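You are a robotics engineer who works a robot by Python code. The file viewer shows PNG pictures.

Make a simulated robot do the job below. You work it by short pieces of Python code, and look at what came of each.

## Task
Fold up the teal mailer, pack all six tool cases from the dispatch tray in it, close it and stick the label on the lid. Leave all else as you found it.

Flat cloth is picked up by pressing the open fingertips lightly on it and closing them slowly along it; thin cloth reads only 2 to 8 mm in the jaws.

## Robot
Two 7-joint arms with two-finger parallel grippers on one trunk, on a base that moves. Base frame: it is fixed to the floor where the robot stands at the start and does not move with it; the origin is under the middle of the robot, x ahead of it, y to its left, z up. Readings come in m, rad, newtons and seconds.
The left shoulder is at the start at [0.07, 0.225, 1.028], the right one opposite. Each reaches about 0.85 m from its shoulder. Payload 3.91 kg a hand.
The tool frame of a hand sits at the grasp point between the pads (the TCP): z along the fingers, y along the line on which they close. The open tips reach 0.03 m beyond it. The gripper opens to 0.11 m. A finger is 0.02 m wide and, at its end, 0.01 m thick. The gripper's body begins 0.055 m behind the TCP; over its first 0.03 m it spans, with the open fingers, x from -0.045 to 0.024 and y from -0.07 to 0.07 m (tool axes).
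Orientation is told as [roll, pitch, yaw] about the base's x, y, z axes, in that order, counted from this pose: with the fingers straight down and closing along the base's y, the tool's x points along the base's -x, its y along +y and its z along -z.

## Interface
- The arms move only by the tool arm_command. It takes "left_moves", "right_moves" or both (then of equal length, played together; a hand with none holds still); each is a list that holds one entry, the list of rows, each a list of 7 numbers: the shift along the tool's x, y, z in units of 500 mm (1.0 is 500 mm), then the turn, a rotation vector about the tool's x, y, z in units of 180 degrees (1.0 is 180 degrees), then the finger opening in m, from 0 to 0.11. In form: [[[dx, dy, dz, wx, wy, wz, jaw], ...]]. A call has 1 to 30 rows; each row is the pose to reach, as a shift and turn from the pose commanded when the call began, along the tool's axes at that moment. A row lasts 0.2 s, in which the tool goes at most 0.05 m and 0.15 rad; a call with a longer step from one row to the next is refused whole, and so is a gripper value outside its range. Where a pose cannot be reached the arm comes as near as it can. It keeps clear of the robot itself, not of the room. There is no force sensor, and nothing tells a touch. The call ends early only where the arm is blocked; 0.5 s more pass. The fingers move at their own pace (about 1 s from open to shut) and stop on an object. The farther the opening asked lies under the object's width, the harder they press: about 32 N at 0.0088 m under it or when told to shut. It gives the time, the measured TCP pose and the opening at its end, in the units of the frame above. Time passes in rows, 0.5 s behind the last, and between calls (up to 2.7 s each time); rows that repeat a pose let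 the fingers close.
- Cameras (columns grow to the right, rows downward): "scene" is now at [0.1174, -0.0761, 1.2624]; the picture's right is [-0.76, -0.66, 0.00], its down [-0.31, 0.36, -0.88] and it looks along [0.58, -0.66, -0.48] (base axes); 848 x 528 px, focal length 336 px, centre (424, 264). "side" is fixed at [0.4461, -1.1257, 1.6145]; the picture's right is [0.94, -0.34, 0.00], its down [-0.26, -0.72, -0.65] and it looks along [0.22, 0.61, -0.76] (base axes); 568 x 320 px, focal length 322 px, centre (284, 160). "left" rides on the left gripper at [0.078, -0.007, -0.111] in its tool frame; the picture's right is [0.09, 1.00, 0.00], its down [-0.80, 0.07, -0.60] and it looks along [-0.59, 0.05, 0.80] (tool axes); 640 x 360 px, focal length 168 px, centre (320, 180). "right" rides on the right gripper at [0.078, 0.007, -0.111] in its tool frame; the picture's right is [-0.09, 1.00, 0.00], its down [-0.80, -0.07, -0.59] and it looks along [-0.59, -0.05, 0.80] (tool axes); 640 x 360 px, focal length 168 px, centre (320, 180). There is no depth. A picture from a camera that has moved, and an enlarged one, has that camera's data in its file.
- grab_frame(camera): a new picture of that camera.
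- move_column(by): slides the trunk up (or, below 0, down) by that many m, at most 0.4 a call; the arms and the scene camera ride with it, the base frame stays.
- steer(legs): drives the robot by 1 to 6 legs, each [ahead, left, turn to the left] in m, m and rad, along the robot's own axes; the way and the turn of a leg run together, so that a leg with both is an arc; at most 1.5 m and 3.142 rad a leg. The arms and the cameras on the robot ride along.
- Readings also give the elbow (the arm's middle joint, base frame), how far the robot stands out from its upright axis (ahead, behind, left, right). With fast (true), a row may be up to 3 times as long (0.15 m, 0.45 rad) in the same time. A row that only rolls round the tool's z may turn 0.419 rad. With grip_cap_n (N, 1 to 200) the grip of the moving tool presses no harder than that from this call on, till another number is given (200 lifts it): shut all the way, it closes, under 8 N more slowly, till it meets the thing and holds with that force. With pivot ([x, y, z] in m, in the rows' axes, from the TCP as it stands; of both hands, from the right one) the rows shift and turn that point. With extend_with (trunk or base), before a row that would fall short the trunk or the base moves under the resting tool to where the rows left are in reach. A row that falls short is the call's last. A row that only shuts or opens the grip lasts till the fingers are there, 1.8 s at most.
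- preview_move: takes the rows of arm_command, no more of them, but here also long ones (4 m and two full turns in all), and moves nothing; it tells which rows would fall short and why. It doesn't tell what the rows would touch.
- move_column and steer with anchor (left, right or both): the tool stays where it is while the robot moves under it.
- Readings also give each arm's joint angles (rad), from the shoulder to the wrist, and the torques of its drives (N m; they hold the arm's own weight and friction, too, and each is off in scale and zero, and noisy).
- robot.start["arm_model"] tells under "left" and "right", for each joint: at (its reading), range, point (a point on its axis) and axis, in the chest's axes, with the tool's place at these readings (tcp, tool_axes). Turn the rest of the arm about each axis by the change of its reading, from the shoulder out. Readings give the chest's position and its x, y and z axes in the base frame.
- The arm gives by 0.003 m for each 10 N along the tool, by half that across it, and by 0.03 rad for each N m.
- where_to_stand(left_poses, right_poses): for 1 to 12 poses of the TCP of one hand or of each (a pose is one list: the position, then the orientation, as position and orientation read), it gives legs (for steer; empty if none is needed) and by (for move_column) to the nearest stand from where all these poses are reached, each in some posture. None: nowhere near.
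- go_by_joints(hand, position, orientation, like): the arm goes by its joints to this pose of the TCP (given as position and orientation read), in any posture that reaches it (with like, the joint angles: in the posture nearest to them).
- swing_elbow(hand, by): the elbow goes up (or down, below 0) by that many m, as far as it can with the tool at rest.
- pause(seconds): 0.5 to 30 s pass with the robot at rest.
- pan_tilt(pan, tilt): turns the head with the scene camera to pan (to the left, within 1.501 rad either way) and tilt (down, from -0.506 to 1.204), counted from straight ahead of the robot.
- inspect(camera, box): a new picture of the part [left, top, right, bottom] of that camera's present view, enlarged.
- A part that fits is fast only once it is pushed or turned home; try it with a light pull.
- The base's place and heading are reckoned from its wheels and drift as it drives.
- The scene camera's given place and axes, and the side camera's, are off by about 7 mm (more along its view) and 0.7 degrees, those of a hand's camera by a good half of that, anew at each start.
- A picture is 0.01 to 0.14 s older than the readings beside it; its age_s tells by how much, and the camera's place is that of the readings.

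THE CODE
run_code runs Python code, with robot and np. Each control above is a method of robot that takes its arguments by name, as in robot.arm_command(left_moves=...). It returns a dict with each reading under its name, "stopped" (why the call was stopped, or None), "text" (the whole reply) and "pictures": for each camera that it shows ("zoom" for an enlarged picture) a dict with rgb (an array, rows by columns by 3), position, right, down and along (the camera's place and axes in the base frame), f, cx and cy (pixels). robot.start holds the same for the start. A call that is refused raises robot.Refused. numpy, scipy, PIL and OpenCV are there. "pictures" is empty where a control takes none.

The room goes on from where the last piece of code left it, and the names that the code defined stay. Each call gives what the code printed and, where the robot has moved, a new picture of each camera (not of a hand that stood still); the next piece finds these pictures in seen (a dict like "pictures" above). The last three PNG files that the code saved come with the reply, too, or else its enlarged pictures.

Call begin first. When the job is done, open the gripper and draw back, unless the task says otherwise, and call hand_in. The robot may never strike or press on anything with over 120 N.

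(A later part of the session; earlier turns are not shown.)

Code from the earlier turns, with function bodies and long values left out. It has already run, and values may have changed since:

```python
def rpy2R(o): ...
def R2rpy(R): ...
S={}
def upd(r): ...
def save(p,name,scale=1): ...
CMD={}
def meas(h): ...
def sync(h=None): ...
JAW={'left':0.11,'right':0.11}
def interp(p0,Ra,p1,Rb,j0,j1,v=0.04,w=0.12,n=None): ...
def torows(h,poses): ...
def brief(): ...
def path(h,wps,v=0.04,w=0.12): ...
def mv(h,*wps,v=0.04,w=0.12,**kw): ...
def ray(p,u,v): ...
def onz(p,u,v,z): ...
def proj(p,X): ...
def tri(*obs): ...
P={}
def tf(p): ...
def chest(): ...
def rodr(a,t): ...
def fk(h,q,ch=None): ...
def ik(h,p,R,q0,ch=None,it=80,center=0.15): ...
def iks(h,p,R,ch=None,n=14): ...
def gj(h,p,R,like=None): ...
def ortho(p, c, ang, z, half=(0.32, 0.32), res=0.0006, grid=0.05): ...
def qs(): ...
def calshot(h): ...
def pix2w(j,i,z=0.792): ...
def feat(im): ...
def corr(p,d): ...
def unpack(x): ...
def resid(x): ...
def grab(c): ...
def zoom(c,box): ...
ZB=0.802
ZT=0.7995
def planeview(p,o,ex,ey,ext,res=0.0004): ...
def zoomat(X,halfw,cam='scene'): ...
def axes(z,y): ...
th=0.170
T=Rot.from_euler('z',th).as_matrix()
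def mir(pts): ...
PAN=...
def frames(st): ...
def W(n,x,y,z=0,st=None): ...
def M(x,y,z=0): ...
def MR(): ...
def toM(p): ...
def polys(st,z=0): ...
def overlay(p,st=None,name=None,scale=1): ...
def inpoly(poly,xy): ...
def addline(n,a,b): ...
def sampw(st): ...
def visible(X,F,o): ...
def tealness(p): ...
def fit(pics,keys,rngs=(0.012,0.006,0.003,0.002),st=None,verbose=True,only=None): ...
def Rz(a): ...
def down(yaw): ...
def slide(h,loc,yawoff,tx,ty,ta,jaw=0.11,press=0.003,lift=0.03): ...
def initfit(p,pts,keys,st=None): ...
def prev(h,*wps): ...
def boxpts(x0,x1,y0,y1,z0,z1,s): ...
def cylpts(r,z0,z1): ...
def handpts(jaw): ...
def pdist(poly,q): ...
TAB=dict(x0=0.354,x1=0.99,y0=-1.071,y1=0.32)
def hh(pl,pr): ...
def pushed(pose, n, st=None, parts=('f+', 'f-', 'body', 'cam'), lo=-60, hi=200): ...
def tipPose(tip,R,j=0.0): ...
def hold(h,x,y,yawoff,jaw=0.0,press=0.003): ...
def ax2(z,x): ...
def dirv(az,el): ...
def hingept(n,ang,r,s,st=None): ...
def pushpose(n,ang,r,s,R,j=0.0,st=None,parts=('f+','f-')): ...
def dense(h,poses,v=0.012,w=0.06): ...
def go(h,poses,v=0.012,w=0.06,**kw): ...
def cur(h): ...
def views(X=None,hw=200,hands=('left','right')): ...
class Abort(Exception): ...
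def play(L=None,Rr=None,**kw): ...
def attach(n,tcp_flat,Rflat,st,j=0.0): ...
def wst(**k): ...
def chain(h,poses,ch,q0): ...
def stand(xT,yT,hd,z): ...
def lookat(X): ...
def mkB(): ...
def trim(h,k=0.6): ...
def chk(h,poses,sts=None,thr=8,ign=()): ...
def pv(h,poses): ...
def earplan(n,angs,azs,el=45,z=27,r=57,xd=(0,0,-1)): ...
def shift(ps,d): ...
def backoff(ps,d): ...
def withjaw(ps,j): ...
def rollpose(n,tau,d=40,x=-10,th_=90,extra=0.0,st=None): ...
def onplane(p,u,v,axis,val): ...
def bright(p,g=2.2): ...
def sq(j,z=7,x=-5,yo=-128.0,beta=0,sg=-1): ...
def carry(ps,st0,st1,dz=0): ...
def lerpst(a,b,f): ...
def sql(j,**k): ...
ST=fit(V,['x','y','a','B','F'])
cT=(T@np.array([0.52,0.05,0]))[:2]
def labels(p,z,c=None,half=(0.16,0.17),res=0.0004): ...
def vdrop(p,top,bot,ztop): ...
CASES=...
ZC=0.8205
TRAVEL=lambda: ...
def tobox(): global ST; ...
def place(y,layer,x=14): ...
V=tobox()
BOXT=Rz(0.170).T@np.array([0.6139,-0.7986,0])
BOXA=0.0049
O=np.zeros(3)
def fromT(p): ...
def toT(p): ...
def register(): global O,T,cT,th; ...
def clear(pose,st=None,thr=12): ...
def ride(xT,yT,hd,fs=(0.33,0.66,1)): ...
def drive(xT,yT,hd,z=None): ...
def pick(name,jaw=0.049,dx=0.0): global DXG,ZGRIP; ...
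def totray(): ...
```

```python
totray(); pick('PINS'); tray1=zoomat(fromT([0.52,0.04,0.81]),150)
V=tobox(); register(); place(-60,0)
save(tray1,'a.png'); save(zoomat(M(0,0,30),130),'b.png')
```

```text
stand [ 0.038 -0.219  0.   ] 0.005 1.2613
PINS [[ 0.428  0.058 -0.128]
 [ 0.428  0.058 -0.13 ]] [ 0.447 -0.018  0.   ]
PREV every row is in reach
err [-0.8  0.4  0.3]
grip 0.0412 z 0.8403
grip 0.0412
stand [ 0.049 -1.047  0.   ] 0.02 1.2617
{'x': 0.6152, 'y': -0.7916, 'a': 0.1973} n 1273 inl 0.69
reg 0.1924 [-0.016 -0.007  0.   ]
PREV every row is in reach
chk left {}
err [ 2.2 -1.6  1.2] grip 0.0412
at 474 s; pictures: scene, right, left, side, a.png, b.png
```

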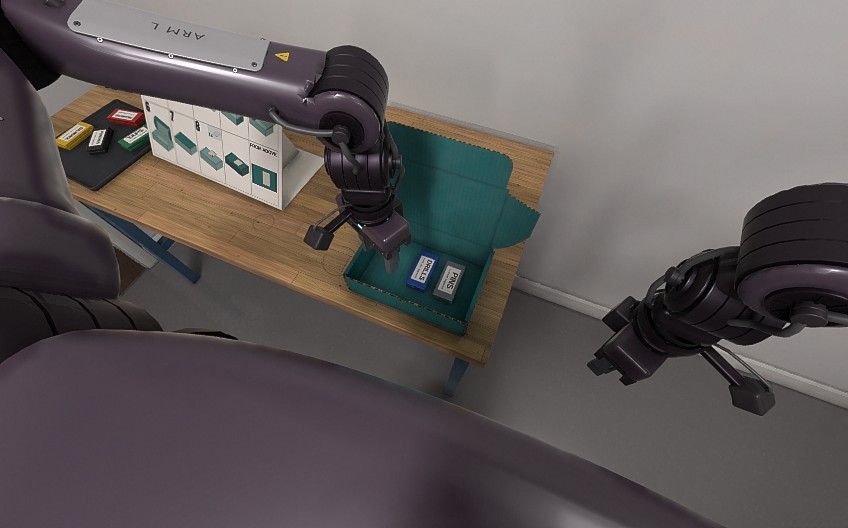

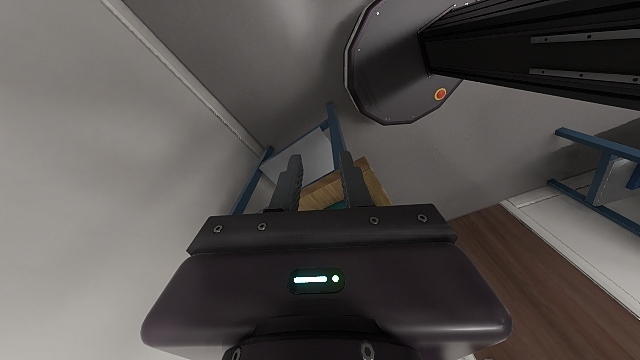

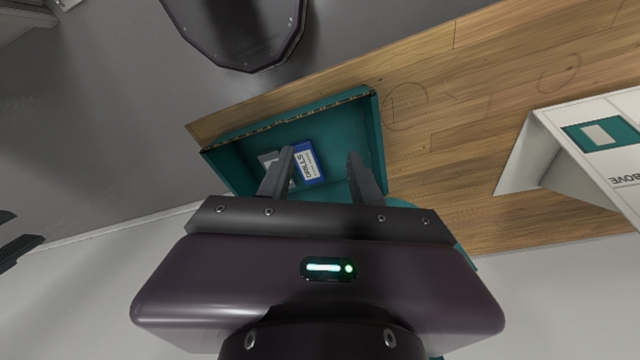

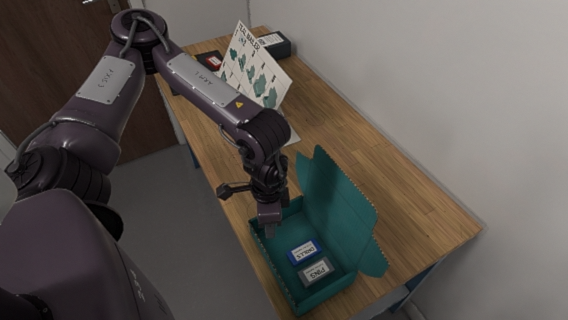

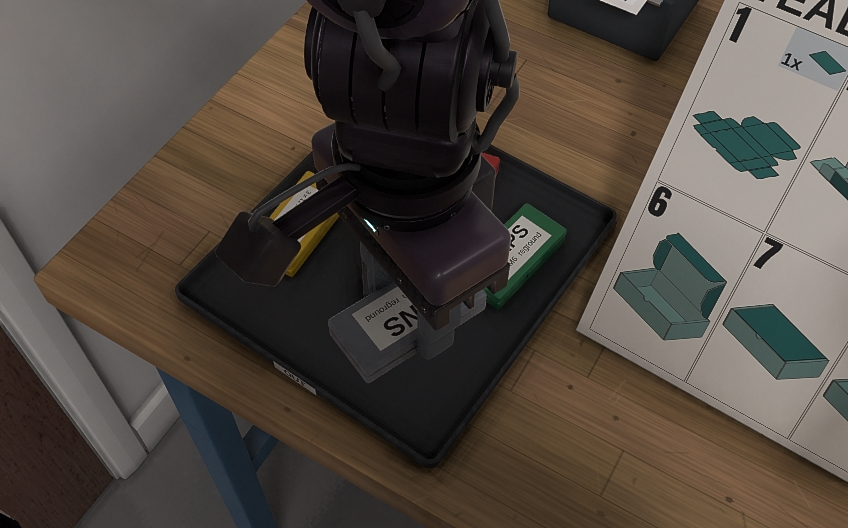

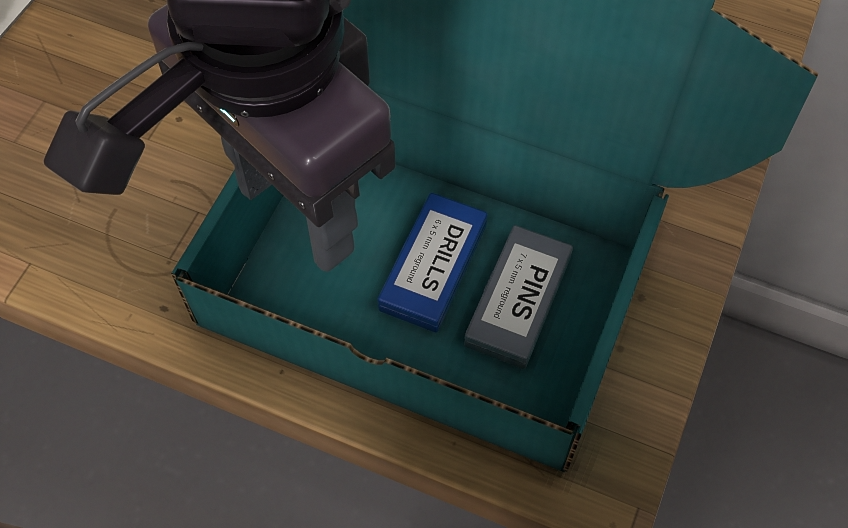

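```python
def pick(name,end=False):
    global ZGRIP,END,JC
    END=end; jaw=0.098 if end else 0.049; JC=0.065 if end else 0.02
    go('left',[(fromT([0.51,0.04,0.96]),down(th-0.1),0.098)],v=0.04,w=0.13); trim('left')
    est=[]
    for p in (zoom('left',[170,0,470,200]),zoomat(fromT([0.52,0.04,0.81]),150)):
        L=[o for o in labels(p,ZC) if np.linalg.norm(toT(np.r_[o[0],0])[:2]-CASES[name])<0.03]
        if L: est.append(np.r_[L[0][0],L[0][1]])
    assert est; print(name,np.round(est,4),toT(np.r_[est[0][:2],0]))
    e=np.mean(est,0); R=down(th+e[2]-(np.pi/2 if end else 0))
    up=tipPose([e[0],e[1],0.85],R,jaw); dn=tipPose([e[0],e[1],0.8075],R,jaw); w0=(np.r_[up[0][:2],0.92],R,jaw)
    assert pv('left',[up,dn]); c=chk('left',dense('left',[w0,up,dn],0.02,0.1),thr=3); assert not c or min(v[0] for v in c.values())>10
    go('left',[w0,up],v=0.035,w=0.14); trim('left',0.8)
    go('left',[dn],v=0.012); err=(meas('left')[0]-CMD['left'][0])*1000; print('err',np.round(err,1))
    if err[2]>3.5: raise Abort()
    mv('left',(None,None,JC)); w=S['left_grip_width']; print('grip',w,'z',S['left_position'][2])
    ZGRIP=(meas('left')[0][2]+dn[0][2])/2
    assert abs(w-(0.086 if end else 0.041))<0.005
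    go('left',[(dn[0]+[0,0,0.03],R,JC)],v=0.015); go('left',[(np.r_[dn[0][:2],0.95],R,JC),(TRAVEL(),down(th-(1.2 if end else 0.4)),JC)],v=0.035,w=0.13); print('grip',S['left_grip_width'])
def place(y,layer,x=14):
    R=down(ST['a']-(np.pi/2 if END else 0)); zt=ZGRIP-0.803+ZB+0.0178*layer+0.0008; p=M(x,y); jo=0.094 if END else 0.05
    up=(np.r_[p[:2],0.935],R,JC); nr=(np.r_[p[:2],zt+0.015],R,JC); dn=(np.r_[p[:2],zt],R,JC)
    assert pv('left',[up,dn]); assert not chk('left',dense('left',[up,withjaw(nr,jo)],0.02,0.1),thr=3)
    go('left',[up],v=0.03,w=0.12); trim('left'); go('left',[nr],v=0.02); trim('left',0.8); go('left',[dn],v=0.005)
    print('err',np.round((meas('left')[0]-CMD['left'][0])*1000,1),'grip',S['left_grip_width'])
    mv('left',(None,None,jo)); go('left',[(nr[0]+[0,0,0.01],R,jo)],v=0.012); go('left',[(up[0],R,jo),(TRAVEL(),down(th-0.4),0.05)],v=0.035,w=0.13)
totray(); pick('BURRS',True)
V=tobox(); register(); place(60,0,x=12)
save(zoomat(M(0,0,30),130),'b.png')
```

```text
stand [ 0.044 -0.206  0.   ] 0.012 1.2692
BURRS [[0.446 0.237 0.031]
 [0.446 0.237 0.03 ]] [0.501 0.151 0.   ]
PREV every row is in reach
chk left {}
err [ 2.1 -0.9 -0.5]
grip 0.0869 z 0.8371
grip 0.0869
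stand [ 0.035 -1.052  0.   ] -0.004 1.2612
{'x': 0.6226, 'y': -0.791, 'a': 0.2059} n 1047 inl 0.61
reg 0.201 [-0.016 -0.012  0.   ]
PREV every row is in reach
chk left {}
err [0.1 0.3 0.6] grip 0.0869
at 506 s; pictures: scene, right, left, side, b.png
```

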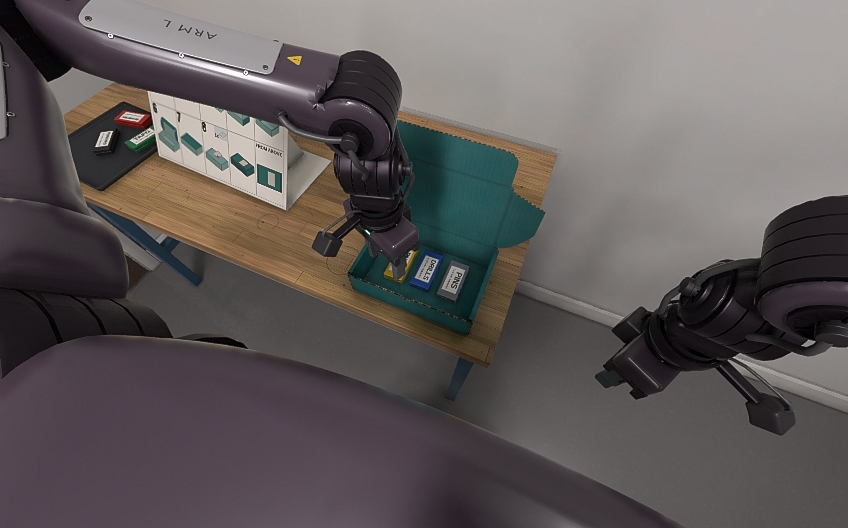

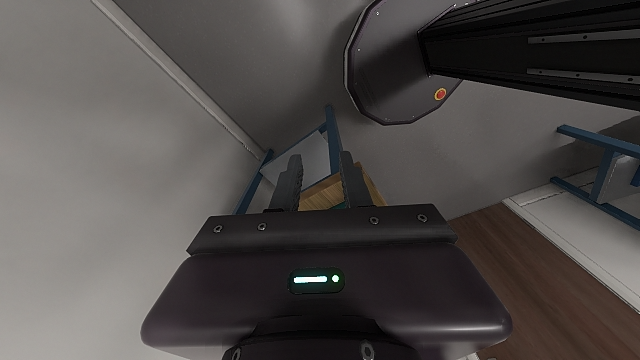

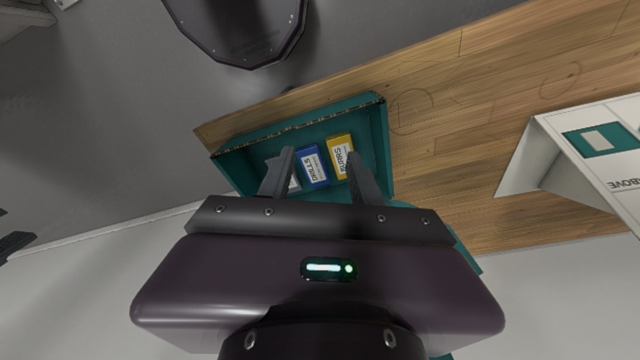

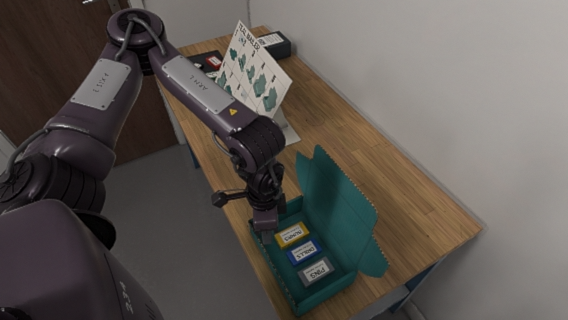

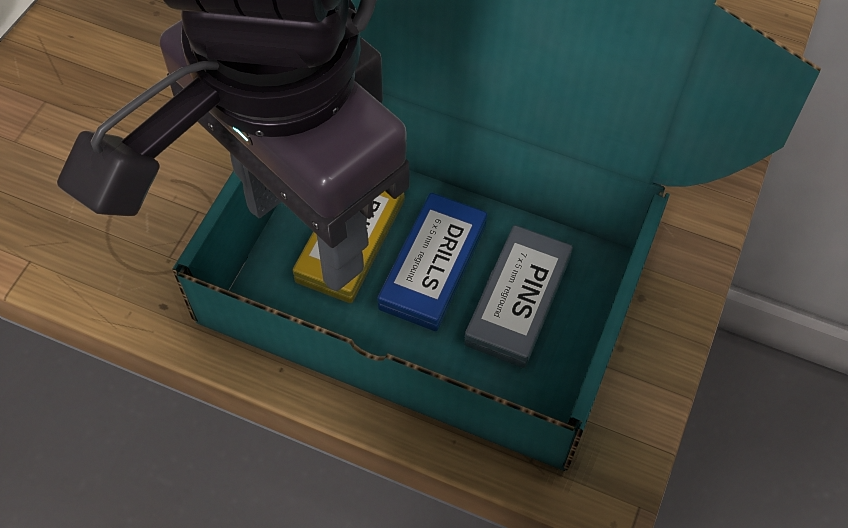

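```python
totray(); pick('PUNCHES')
V=tobox(); register(); place(0,1)
save(zoomat(M(0,0,30),130),'b.png')
```

```text
stand [ 0.041 -0.21   0.   ] 0.003 1.2608
PUNCHES [[ 0.474  0.159 -2.509]
 [ 0.474  0.159 -2.508]] [0.514 0.069 0.   ]
PREV every row is in reach
chk left {}
err [ 0.7 -0.9  1.5]
grip 0.0412 z 0.8392
grip 0.0198
stand [ 0.041 -1.045  0.   ] 0.015 1.2493
{'x': 0.623, 'y': -0.7905, 'a': 0.2114} n 1314 inl 0.7
reg 0.2065 [-0.02  -0.015  0.   ]
PREV every row is in reach
chk left {}
err [-0.6 -0.4  1.8] grip 0.0198
at 539 s; pictures: scene, right, left, side, b.png
```

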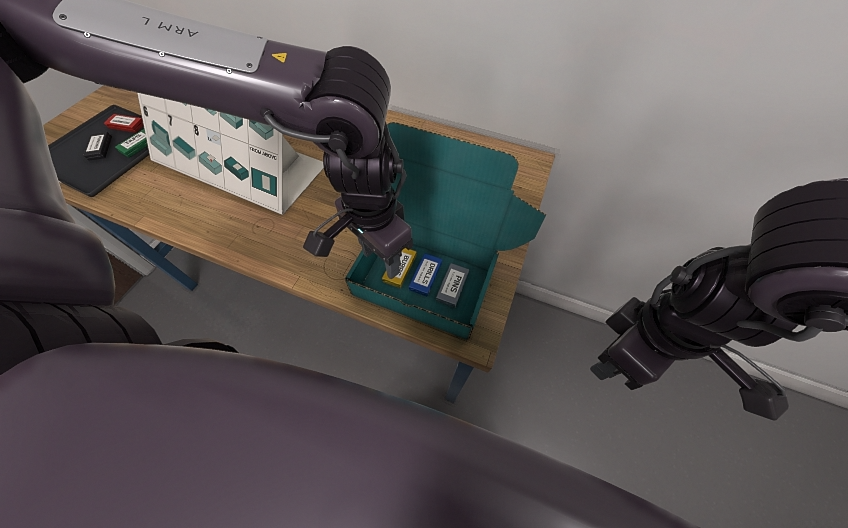

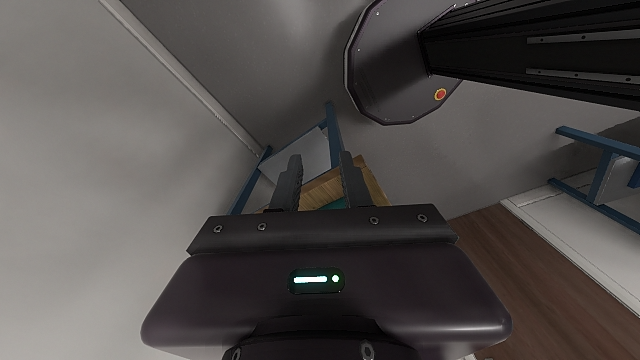

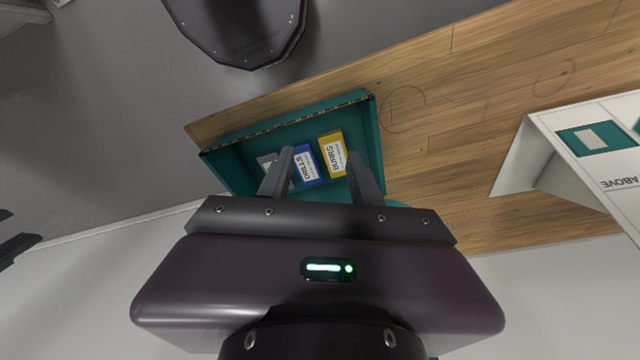

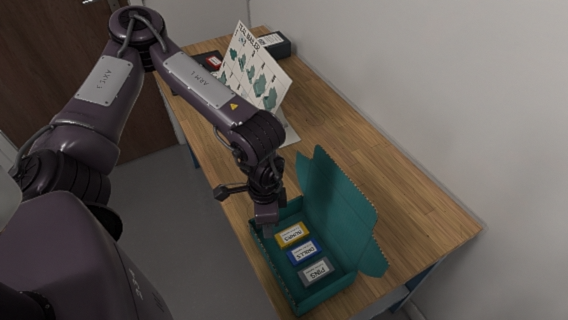

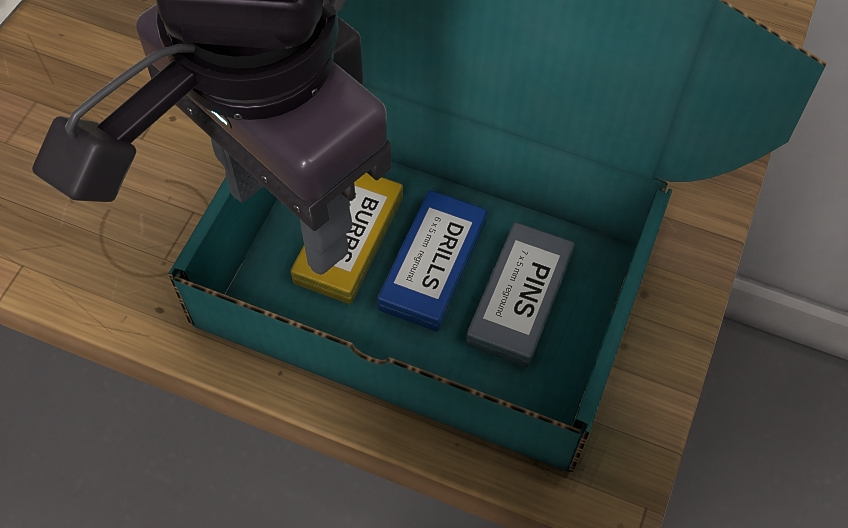

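```python
totray()
go('left',[(fromT([0.51,0.04,0.96]),down(th-0.1),0.098)],v=0.04,w=0.13); trim('left')
tl=zoom('left',[170,0,470,200]); tz=zoomat(fromT([0.52,0.04,0.81]),110); save(bright(tz,1.8),'a.png')
for z in (0.817,0.8205,0.824):
    for p in (tl,tz): print(z,[(tuple(np.round(toT(np.r_[c,0])[:2]*1000,1).tolist()),round(float(y),2),round(L*1000)) for c,y,L,w in labels(p,z)])
```

```text
stand [ 0.04  -0.226  0.   ] 0.011 1.2559
0.817 [((507.0, 78.4), -2.5, 62), ((556.8, -8.7), -0.17, 62), ((606.0, 86.9), -1.39, 61)]
0.817 [((509.7, 77.9), -2.5, 60), ((558.8, -8.2), -0.17, 61), ((607.4, 86.1), -1.39, 60)]
0.8205 [((505.9, 78.0), -2.5, 61), ((554.9, -8.0), -0.17, 61), ((603.6, 86.3), -1.39, 61)]
0.8205 [((507.8, 76.5), -2.5, 60), ((556.6, -9.1), -0.17, 60), ((604.9, 84.7), -1.39, 60)]
0.824 [((504.9, 77.5), -2.5, 60), ((553.2, -7.3), -0.17, 60), ((601.1, 85.7), -1.39, 60)]
0.824 [((505.9, 75.0), -2.5, 60), ((554.4, -10.0), -0.17, 60), ((602.4, 83.2), -1.39, 60)]
at 546 s; pictures: scene, right, left, side, a.png
```

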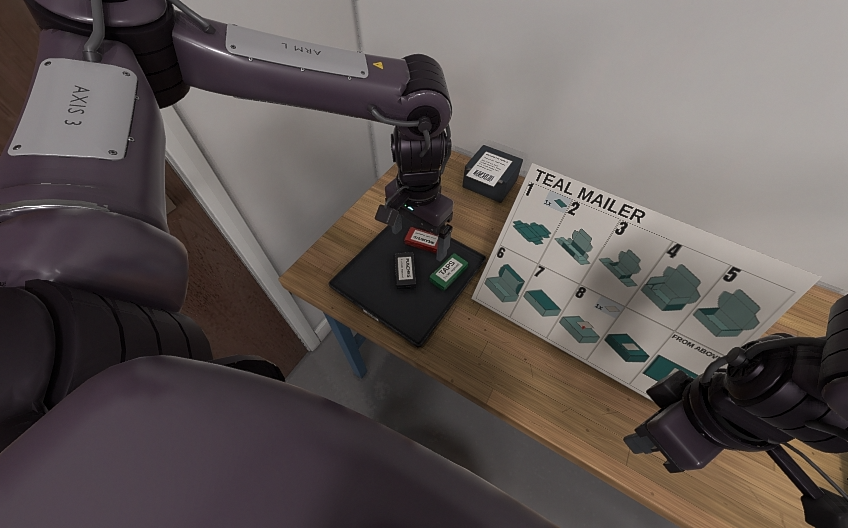

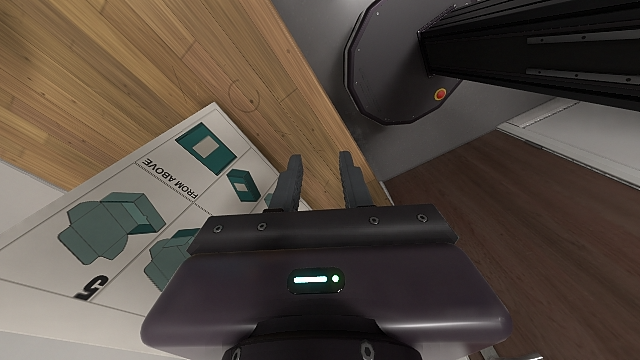

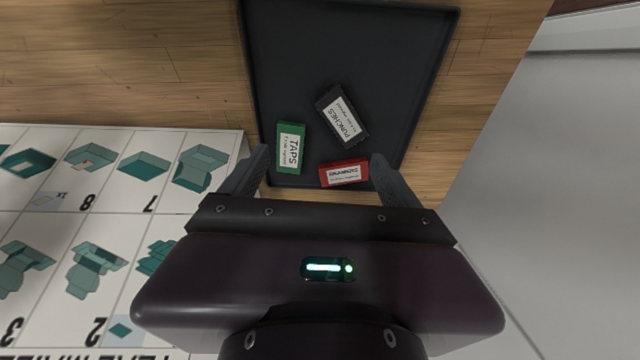

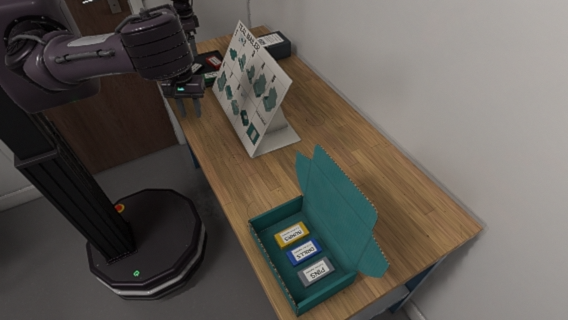

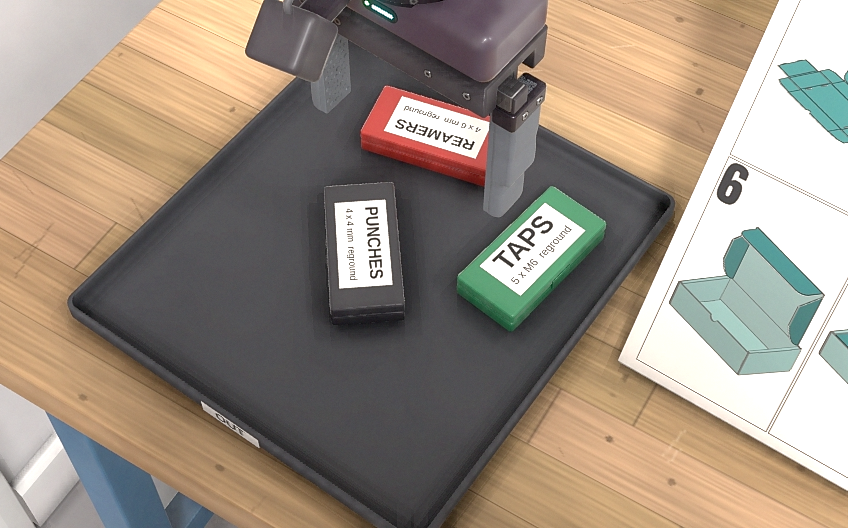

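```python
est=[np.r_[o[0],o[1]] for p in (tl,tz) for o in labels(p,ZC) if abs(o[1]+2.5)<0.1]; e=np.mean(est,0); R=down(th+e[2]); jaw=0.055
up=tipPose([e[0],e[1],0.85],R,jaw); dn=tipPose([e[0],e[1],0.805],R,jaw)
go('left',[(np.r_[up[0][:2],0.92],R,jaw),up],v=0.035,w=0.14); trim('left',0.8)
go('left',[dn],v=0.01); brief(); t0=np.array(S['left_joint torques']); qs()
mv('left',(None,None,0.0)); mv('left',(None,)); print(S['left_grip_width'],S['left_position']); ZGRIP=meas('left')[0][2]
save(bright(zoom('left',[220,80,420,220]),1.8),'a.png')
for dz in (0.004,0.008,0.015):
    go('left',[(dn[0]+[0,0,dz],R,0.0)],v=0.004); print(dz,S['left_grip_width'],S['left_position'][2],np.array(S['left_joint torques'])-t0)
save(bright(zoom('left',[220,80,420,220]),1.8),'b.png'); save(bright(zoomat(np.r_[e[:2],0.83],50),1.8),'c.png')
```

```text
left [0.46  0.164 0.836] [-0.001 -0.001 -2.299] jaw 0.0549 err [-0.3 -0.6  0.7]
right [ 0.425 -0.317  0.99 ] [-0.001 -0.002  1.27 ] jaw 0.0353 err [-0.3  3.5 -0.2]
qL [ 1.648  0.859 -2.189  1.623 -1.007  0.021 -0.192] qR [ 2.028  0.84  -2.047  2.37  -1.267  0.115  1.995]
0.041 [0.4606, 0.1638, 0.8359]
0.004 0.041 0.8401 [ 1.06 -0.85  0.41 -0.79 -0.18  0.24  0.01]
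0.008 0.041 0.8446 [ 1.2  -0.74  0.5  -0.63 -0.17  0.12  0.06]
0.015 0.041 0.8506 [ 0.5  -1.48  0.7  -0.8  -0.06  0.25 -0.06]
at 555 s; pictures: scene, left, side, a.png, b.png, c.png
```

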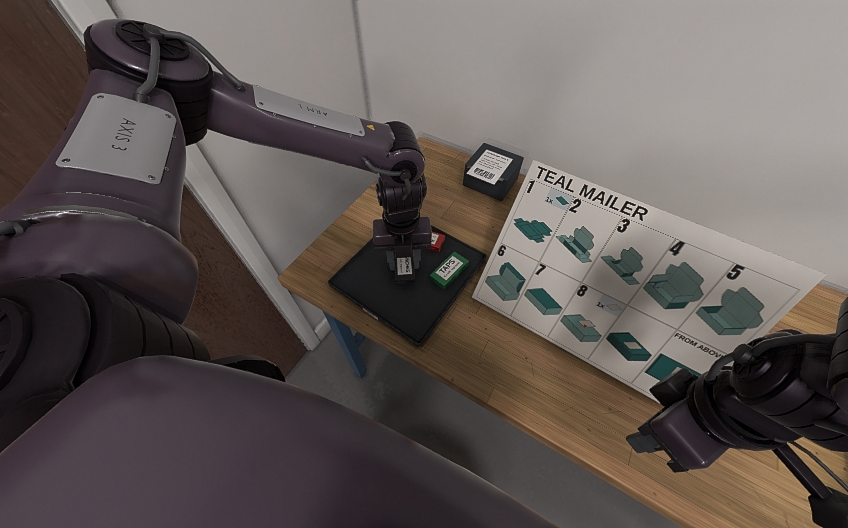

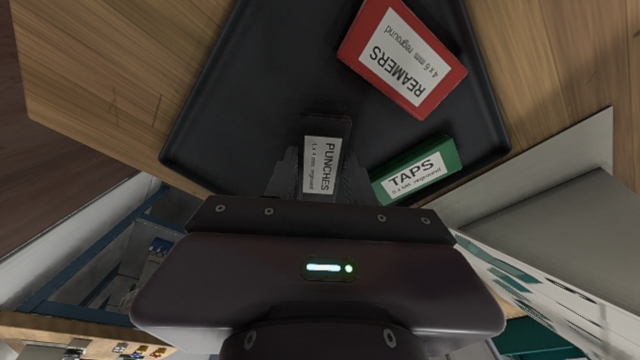

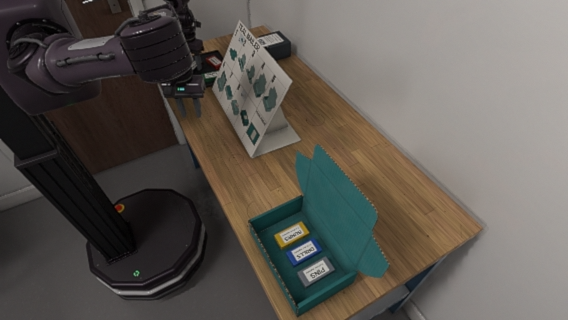

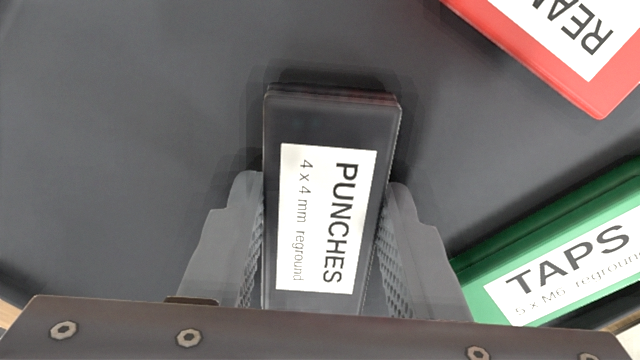

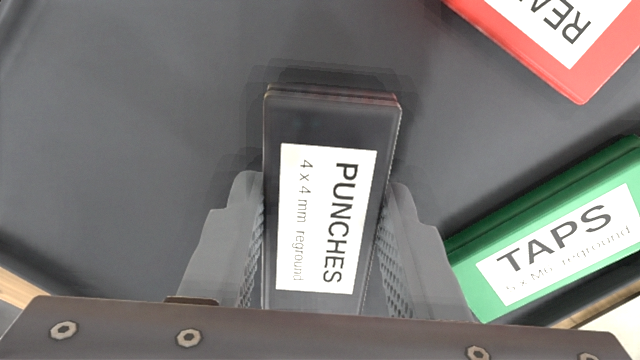

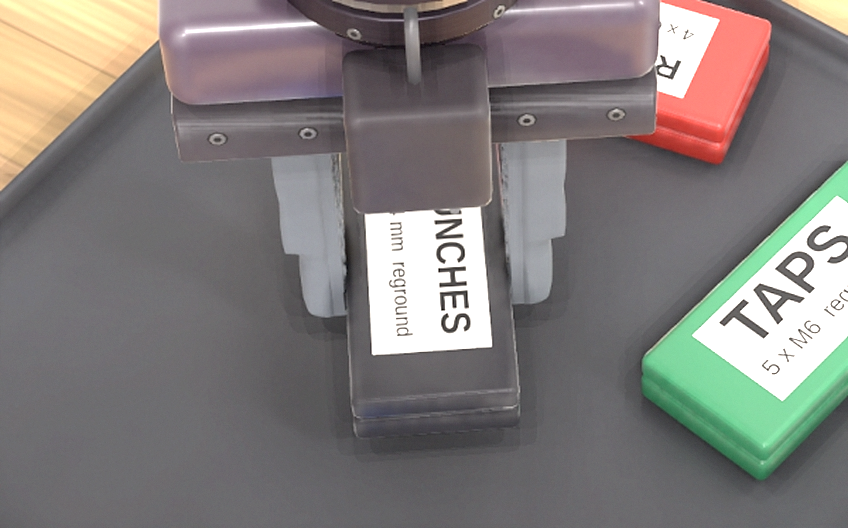

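```python
END=False; JC=0.0
def held():
    w=S['left_grip_width']; assert abs(w-(0.0865 if END else 0.041))<0.004, w
go('left',[(dn[0]+[0,0,0.04],R,0.0)],v=0.012); held()
go('left',[(np.r_[dn[0][:2],0.95],R,0.0)],v=0.025); held()
go('left',[(TRAVEL(),down(th-0.4),0.0)],v=0.03,w=0.1); held()
V=tobox(); register(); held(); place(0,1)
save(zoomat(M(0,0,30),130),'b.png')
```

```text
stand [ 0.036 -1.044  0.   ] -0.001 1.2491
{'x': 0.6211, 'y': -0.7822, 'a': 0.2198} n 1327 inl 0.7
reg 0.2149 [-0.028 -0.012  0.   ]
PREV every row is in reach
chk left {}
err [ 1.8 -0.6  4.8] grip 0.041
at 577 s; pictures: scene, right, left, side, b.png
```

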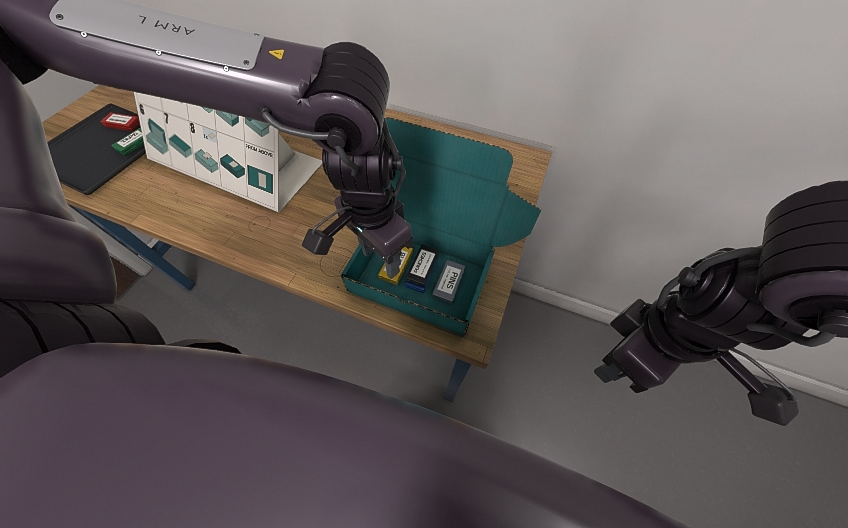

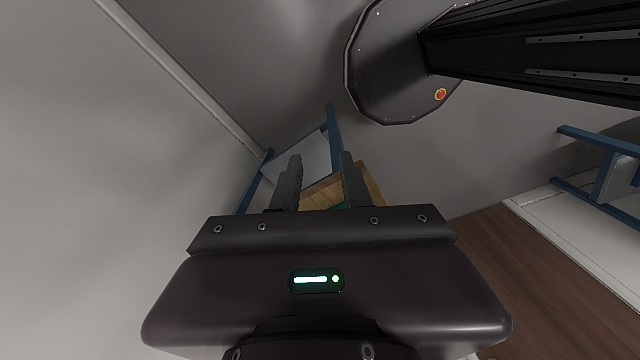

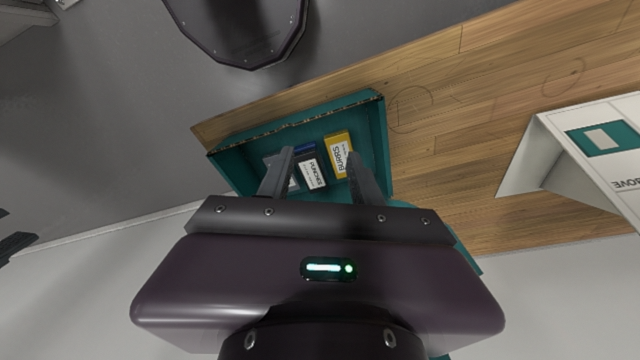

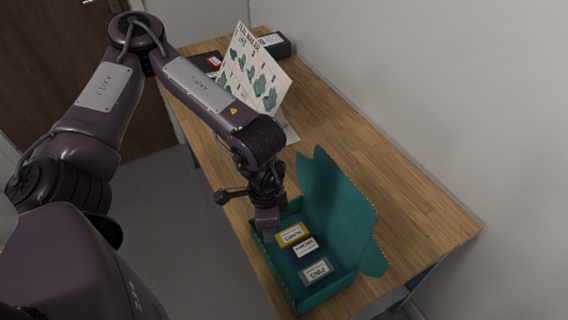

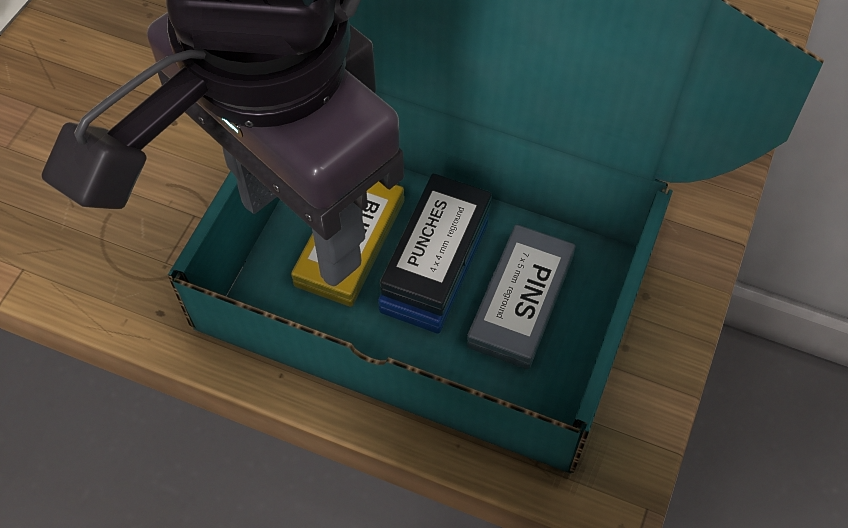

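```python
def pick(name,end=False):
    global ZGRIP,END,JC
    END=end; jaw=0.098 if end else 0.050; JC=0.0
    go('left',[(fromT([0.51,0.04,0.96]),down(th-0.1),0.098)],v=0.04,w=0.13); trim('left')
    est=[]
    for p in (zoom('left',[170,0,470,200]),zoomat(fromT([0.52,0.04,0.81]),150)):
        L=[o for o in labels(p,ZC) if np.linalg.norm(toT(np.r_[o[0],0])[:2]-CASES[name])<0.03]
        if L: est.append(np.r_[L[0][0],L[0][1]])
    assert est; print(name,np.round(est,4),toT(np.r_[est[0][:2],0]))
    e=np.mean(est,0); R=down(th+e[2]-(np.pi/2 if end else 0))
    up=tipPose([e[0],e[1],0.85],R,jaw); dn=tipPose([e[0],e[1],0.805],R,jaw); w0=(np.r_[up[0][:2],0.92],R,jaw)
    assert pv('left',[up,dn]); c=chk('left',dense('left',[w0,up,dn],0.02,0.1),thr=3); assert not c or min(v[0] for v in c.values())>10
    go('left',[w0,up],v=0.035,w=0.14); trim('left',0.8)
    go('left',[dn],v=0.012); err=(meas('left')[0]-CMD['left'][0])*1000; print('err',np.round(err,1))
    if err[2]>3.5: raise Abort()
    mv('left',(None,None,JC)); mv('left',(None,)); held(); ZGRIP=(meas('left')[0][2]+dn[0][2])/2
    go('left',[(dn[0]+[0,0,0.008],R,JC)],v=0.004); held(); go('left',[(dn[0]+[0,0,0.035],R,JC)],v=0.012); held()
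    go('left',[(np.r_[dn[0][:2],0.95],R,JC)],v=0.025); held(); go('left',[(TRAVEL(),down(th-(1.2 if end else 0.4)),JC)],v=0.03,w=0.1); held()
totray(); pick('TAPS',True)
V=tobox(); register(); held(); ZGRIP+=0.003; place(-60,1,x=12)
save(zoomat(M(0,0,30),130),'b.png')
```

```text
stand [ 0.037 -0.236  0.   ] 0.007 1.2501
TAPS [[ 0.526  0.087 -0.182]
 [ 0.525  0.088 -0.18 ]] [ 0.563 -0.021  0.   ]
PREV every row is in reach
chk left {}
err [-0.8 -0.9 -0.6]
stand [ 0.038 -1.042  0.   ] -0.004 1.2547
{'x': 0.6197, 'y': -0.7841, 'a': 0.2258} n 1068 inl 0.6
reg 0.2209 [-0.034 -0.018  0.   ]
PREV every row is in reach
chk left {}
err [-1.   0.1  0.5] grip 0.0873
at 610 s; pictures: scene, right, left, side, b.png
```

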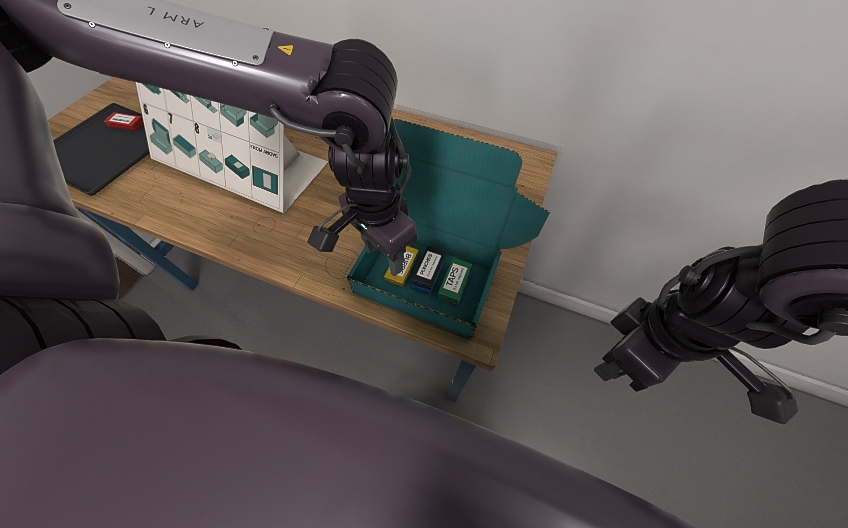

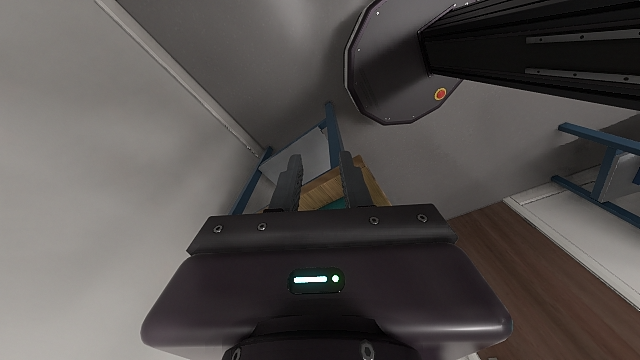

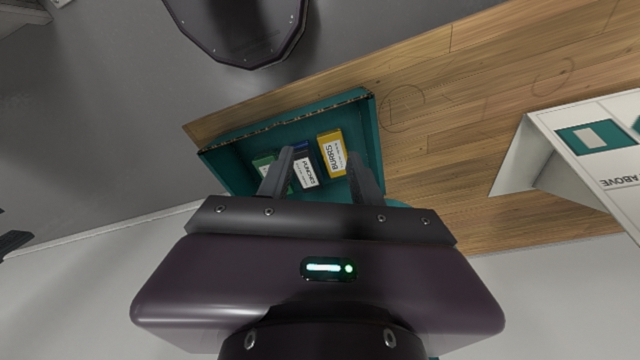

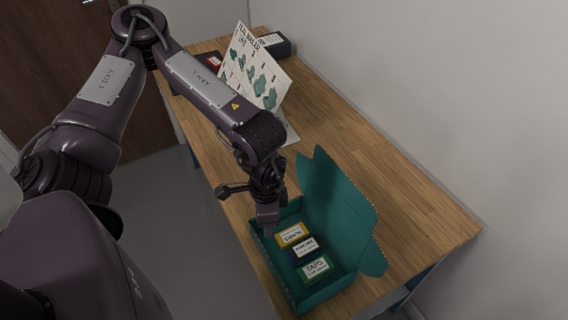

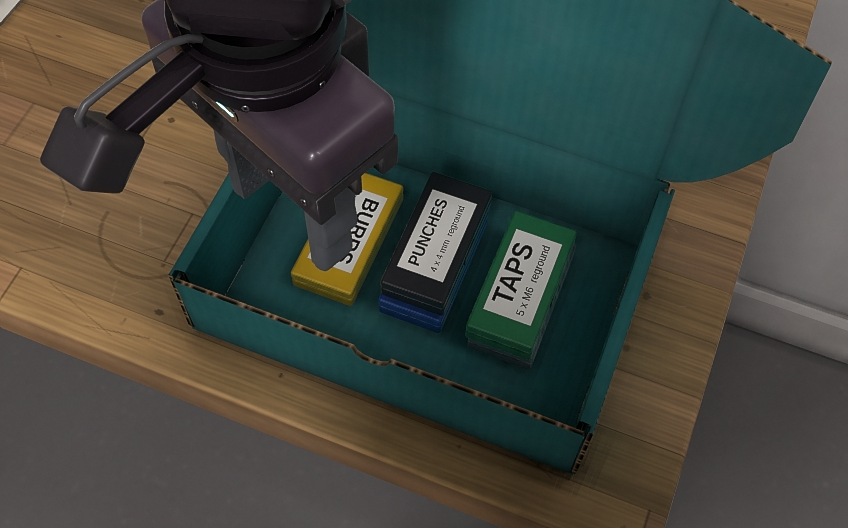

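```python
totray(); pick('REAMERS')
P['lab1']=zoomat(fromT([0.86,0.03,0.86]),50); REG1=(th,O.copy())
V=tobox(); register(); held(); ZGRIP+=0.003; place(60,1,x=13)
save(P['lab1'],'a.png'); save(zoomat(M(0,0,30),130),'b.png')
```

```text
stand [ 0.035 -0.22   0.   ] 0.018 1.2522
REAMERS [[ 0.547  0.189 -1.388]
 [ 0.545  0.191 -1.389]] [0.612 0.074 0.   ]
PREV every row is in reach
chk left {}
err [-0.2  0.8 -1.9]
stand [ 0.031 -1.043  0.   ] -0.014 1.2464
{'x': 0.6229, 'y': -0.7887, 'a': 0.2334} n 1131 inl 0.67
reg 0.2285 [-0.037 -0.027  0.   ]
PREV every row is in reach
chk left {}
err [-0.9 -0.6  0.8] grip 0.0408
at 642 s; pictures: scene, right, left, side, a.png, b.png
```

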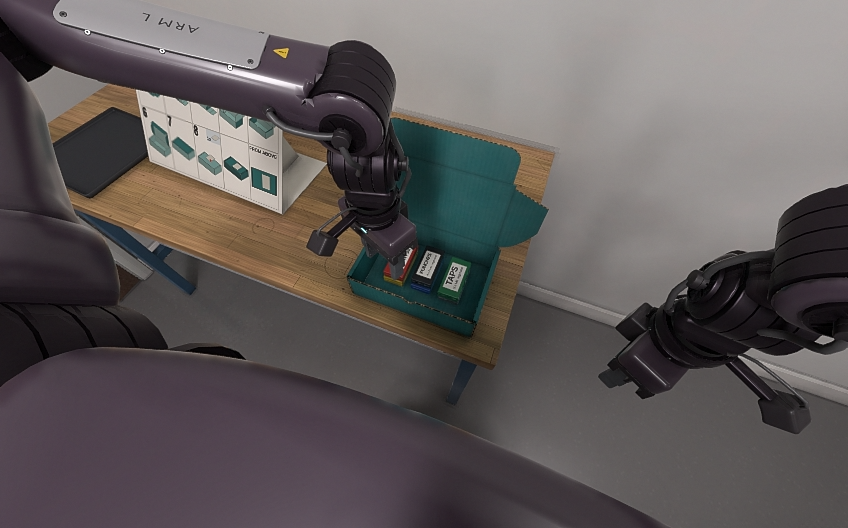

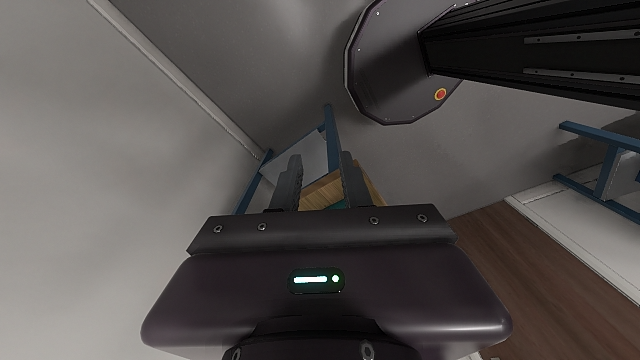

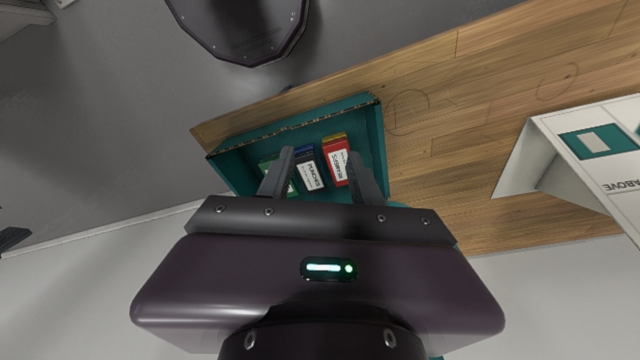

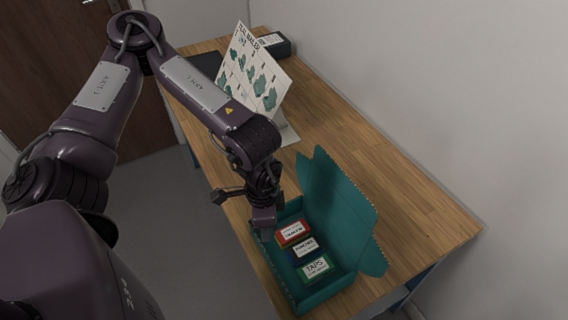

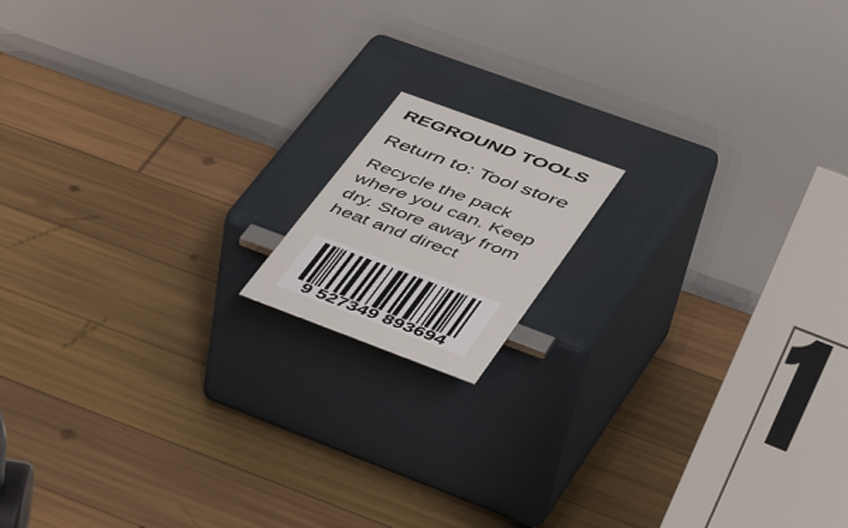

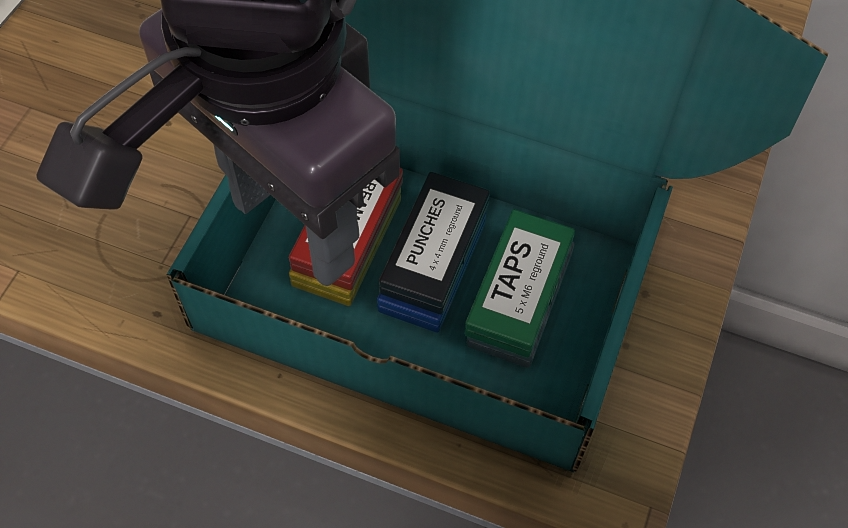

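```python
go('left',[(fromT([0.38,-0.80,1.0]),down(th-0.9),0.03)],v=0.035,w=0.12)
assert ride(0.04,-0.90,0.0); drive(0.04,-0.90,0.0,1.36); lookat(M(40,0,120))
V=views(M(40,0,130),230); ST=fit(V,['x','y','a','B','lid','tuck','DL','DR']); overlay(V[0],ST,'a.png'); register()
def toppinch(h,st,depth=78,y=0,j=0.03):
    sg=1 if h=='left' else -1
    Rf=ax2([-1,0,0],[0,sg,0]); return attach('tuck',np.array([375-depth+30,y,-1.25]),Rf,st,j)
def dustplan(n,angs,r=47):
    sg=-1 if n=='DR' else 1; out=[]
    for a,f in zip(angs,np.linspace(0,1,len(angs))):
        R=MR()@ax2(dirv(-sg*(90-35*f),20),[-1,0,0]); out.append(pushpose(n,a,r,sg*240,R))
    return out
dangs=(0,15,30,45,60,75,90,105,118,128,135,141)
pD=dustplan('DR',dangs); tp=toppinch('left',ST,y=20)
for a,ps in zip(dangs,pD): print(a,toM(ps[0]+0.03*ps[1][:,2]),pushed(ps,'DR'),clear(ps,wst(DR=a)),hh(tp,ps))
print(clear(tp))
```

```text
stand [ 0.038 -0.901  0.   ] -0.005 1.3613
{'x': 0.622, 'y': -0.7875, 'a': 0.2344, 'B': 85.0, 'lid': 1.7, 'tuck': -2.1, 'DL': -0.8, 'DR': -0.3} n 1924 inl 0.54
reg 0.2295 [-0.038 -0.027  0.   ]
0 [ 104.6 -159.4  156.4] (0.0, 62, -256) {'f+:DR': 0.0, 'f-:DR': 0.6} 172
15 [  92.7 -161.   157.1] (15.0, 44, -249) {'f+:DR': 0.0, 'f-:DR': 1.4} 174
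30 [  80.7 -159.5  157.8] (30.0, 47, -248) {'f+:DR': 0.0, 'f-:DR': 2.1} 172
45 [  69.  -154.7  158.4] (45.0, 49, -248) {'f+:DR': 0.0, 'f-:DR': 2.8} 167
60 [  58.6 -146.5  159. ] (60.0, 52, -248) {'f+:DR': 0.0, 'f-:DR': 3.3} 160
75 [  50.6 -135.2  159.5] (75.0, 54, -248) {'f+:DR': 0.0, 'f-:DR': 3.5} 150
90 [  46.2 -121.8  159.7] (90.0, 56, -248) {'f+:DR': 0.0, 'f-:DR': 3.6} 138
105 [  46.1 -107.2  159.8] (105.0, 58, -247) {'f+:DR': 0.0, 'f-:DR': 3.4} 125
118 [ 48.9 -96.7 159.6] (118.0, 39, -251) {'f+:DR': 0.0, 'f-:DR': 3.0} 115
128 [ 52.1 -90.1 159.4] (127.9, 40, -251) {'f+:DR': 0.0, 'f-:DR': 2.7} 108
135 [ 55.1 -85.6 159.2] (135.0, 40, -252) {'f+:DR': 0.0, 'f-:DR': 2.3} 103
141 [ 58.1 -82.1 159.1] (141.0, 41, -252) {'f+:DR': 0.0, 'f-:DR': 2.1} 99
{'body:tuck': 2.6}
at 649 s; pictures: scene, right, left, side, a.png
```

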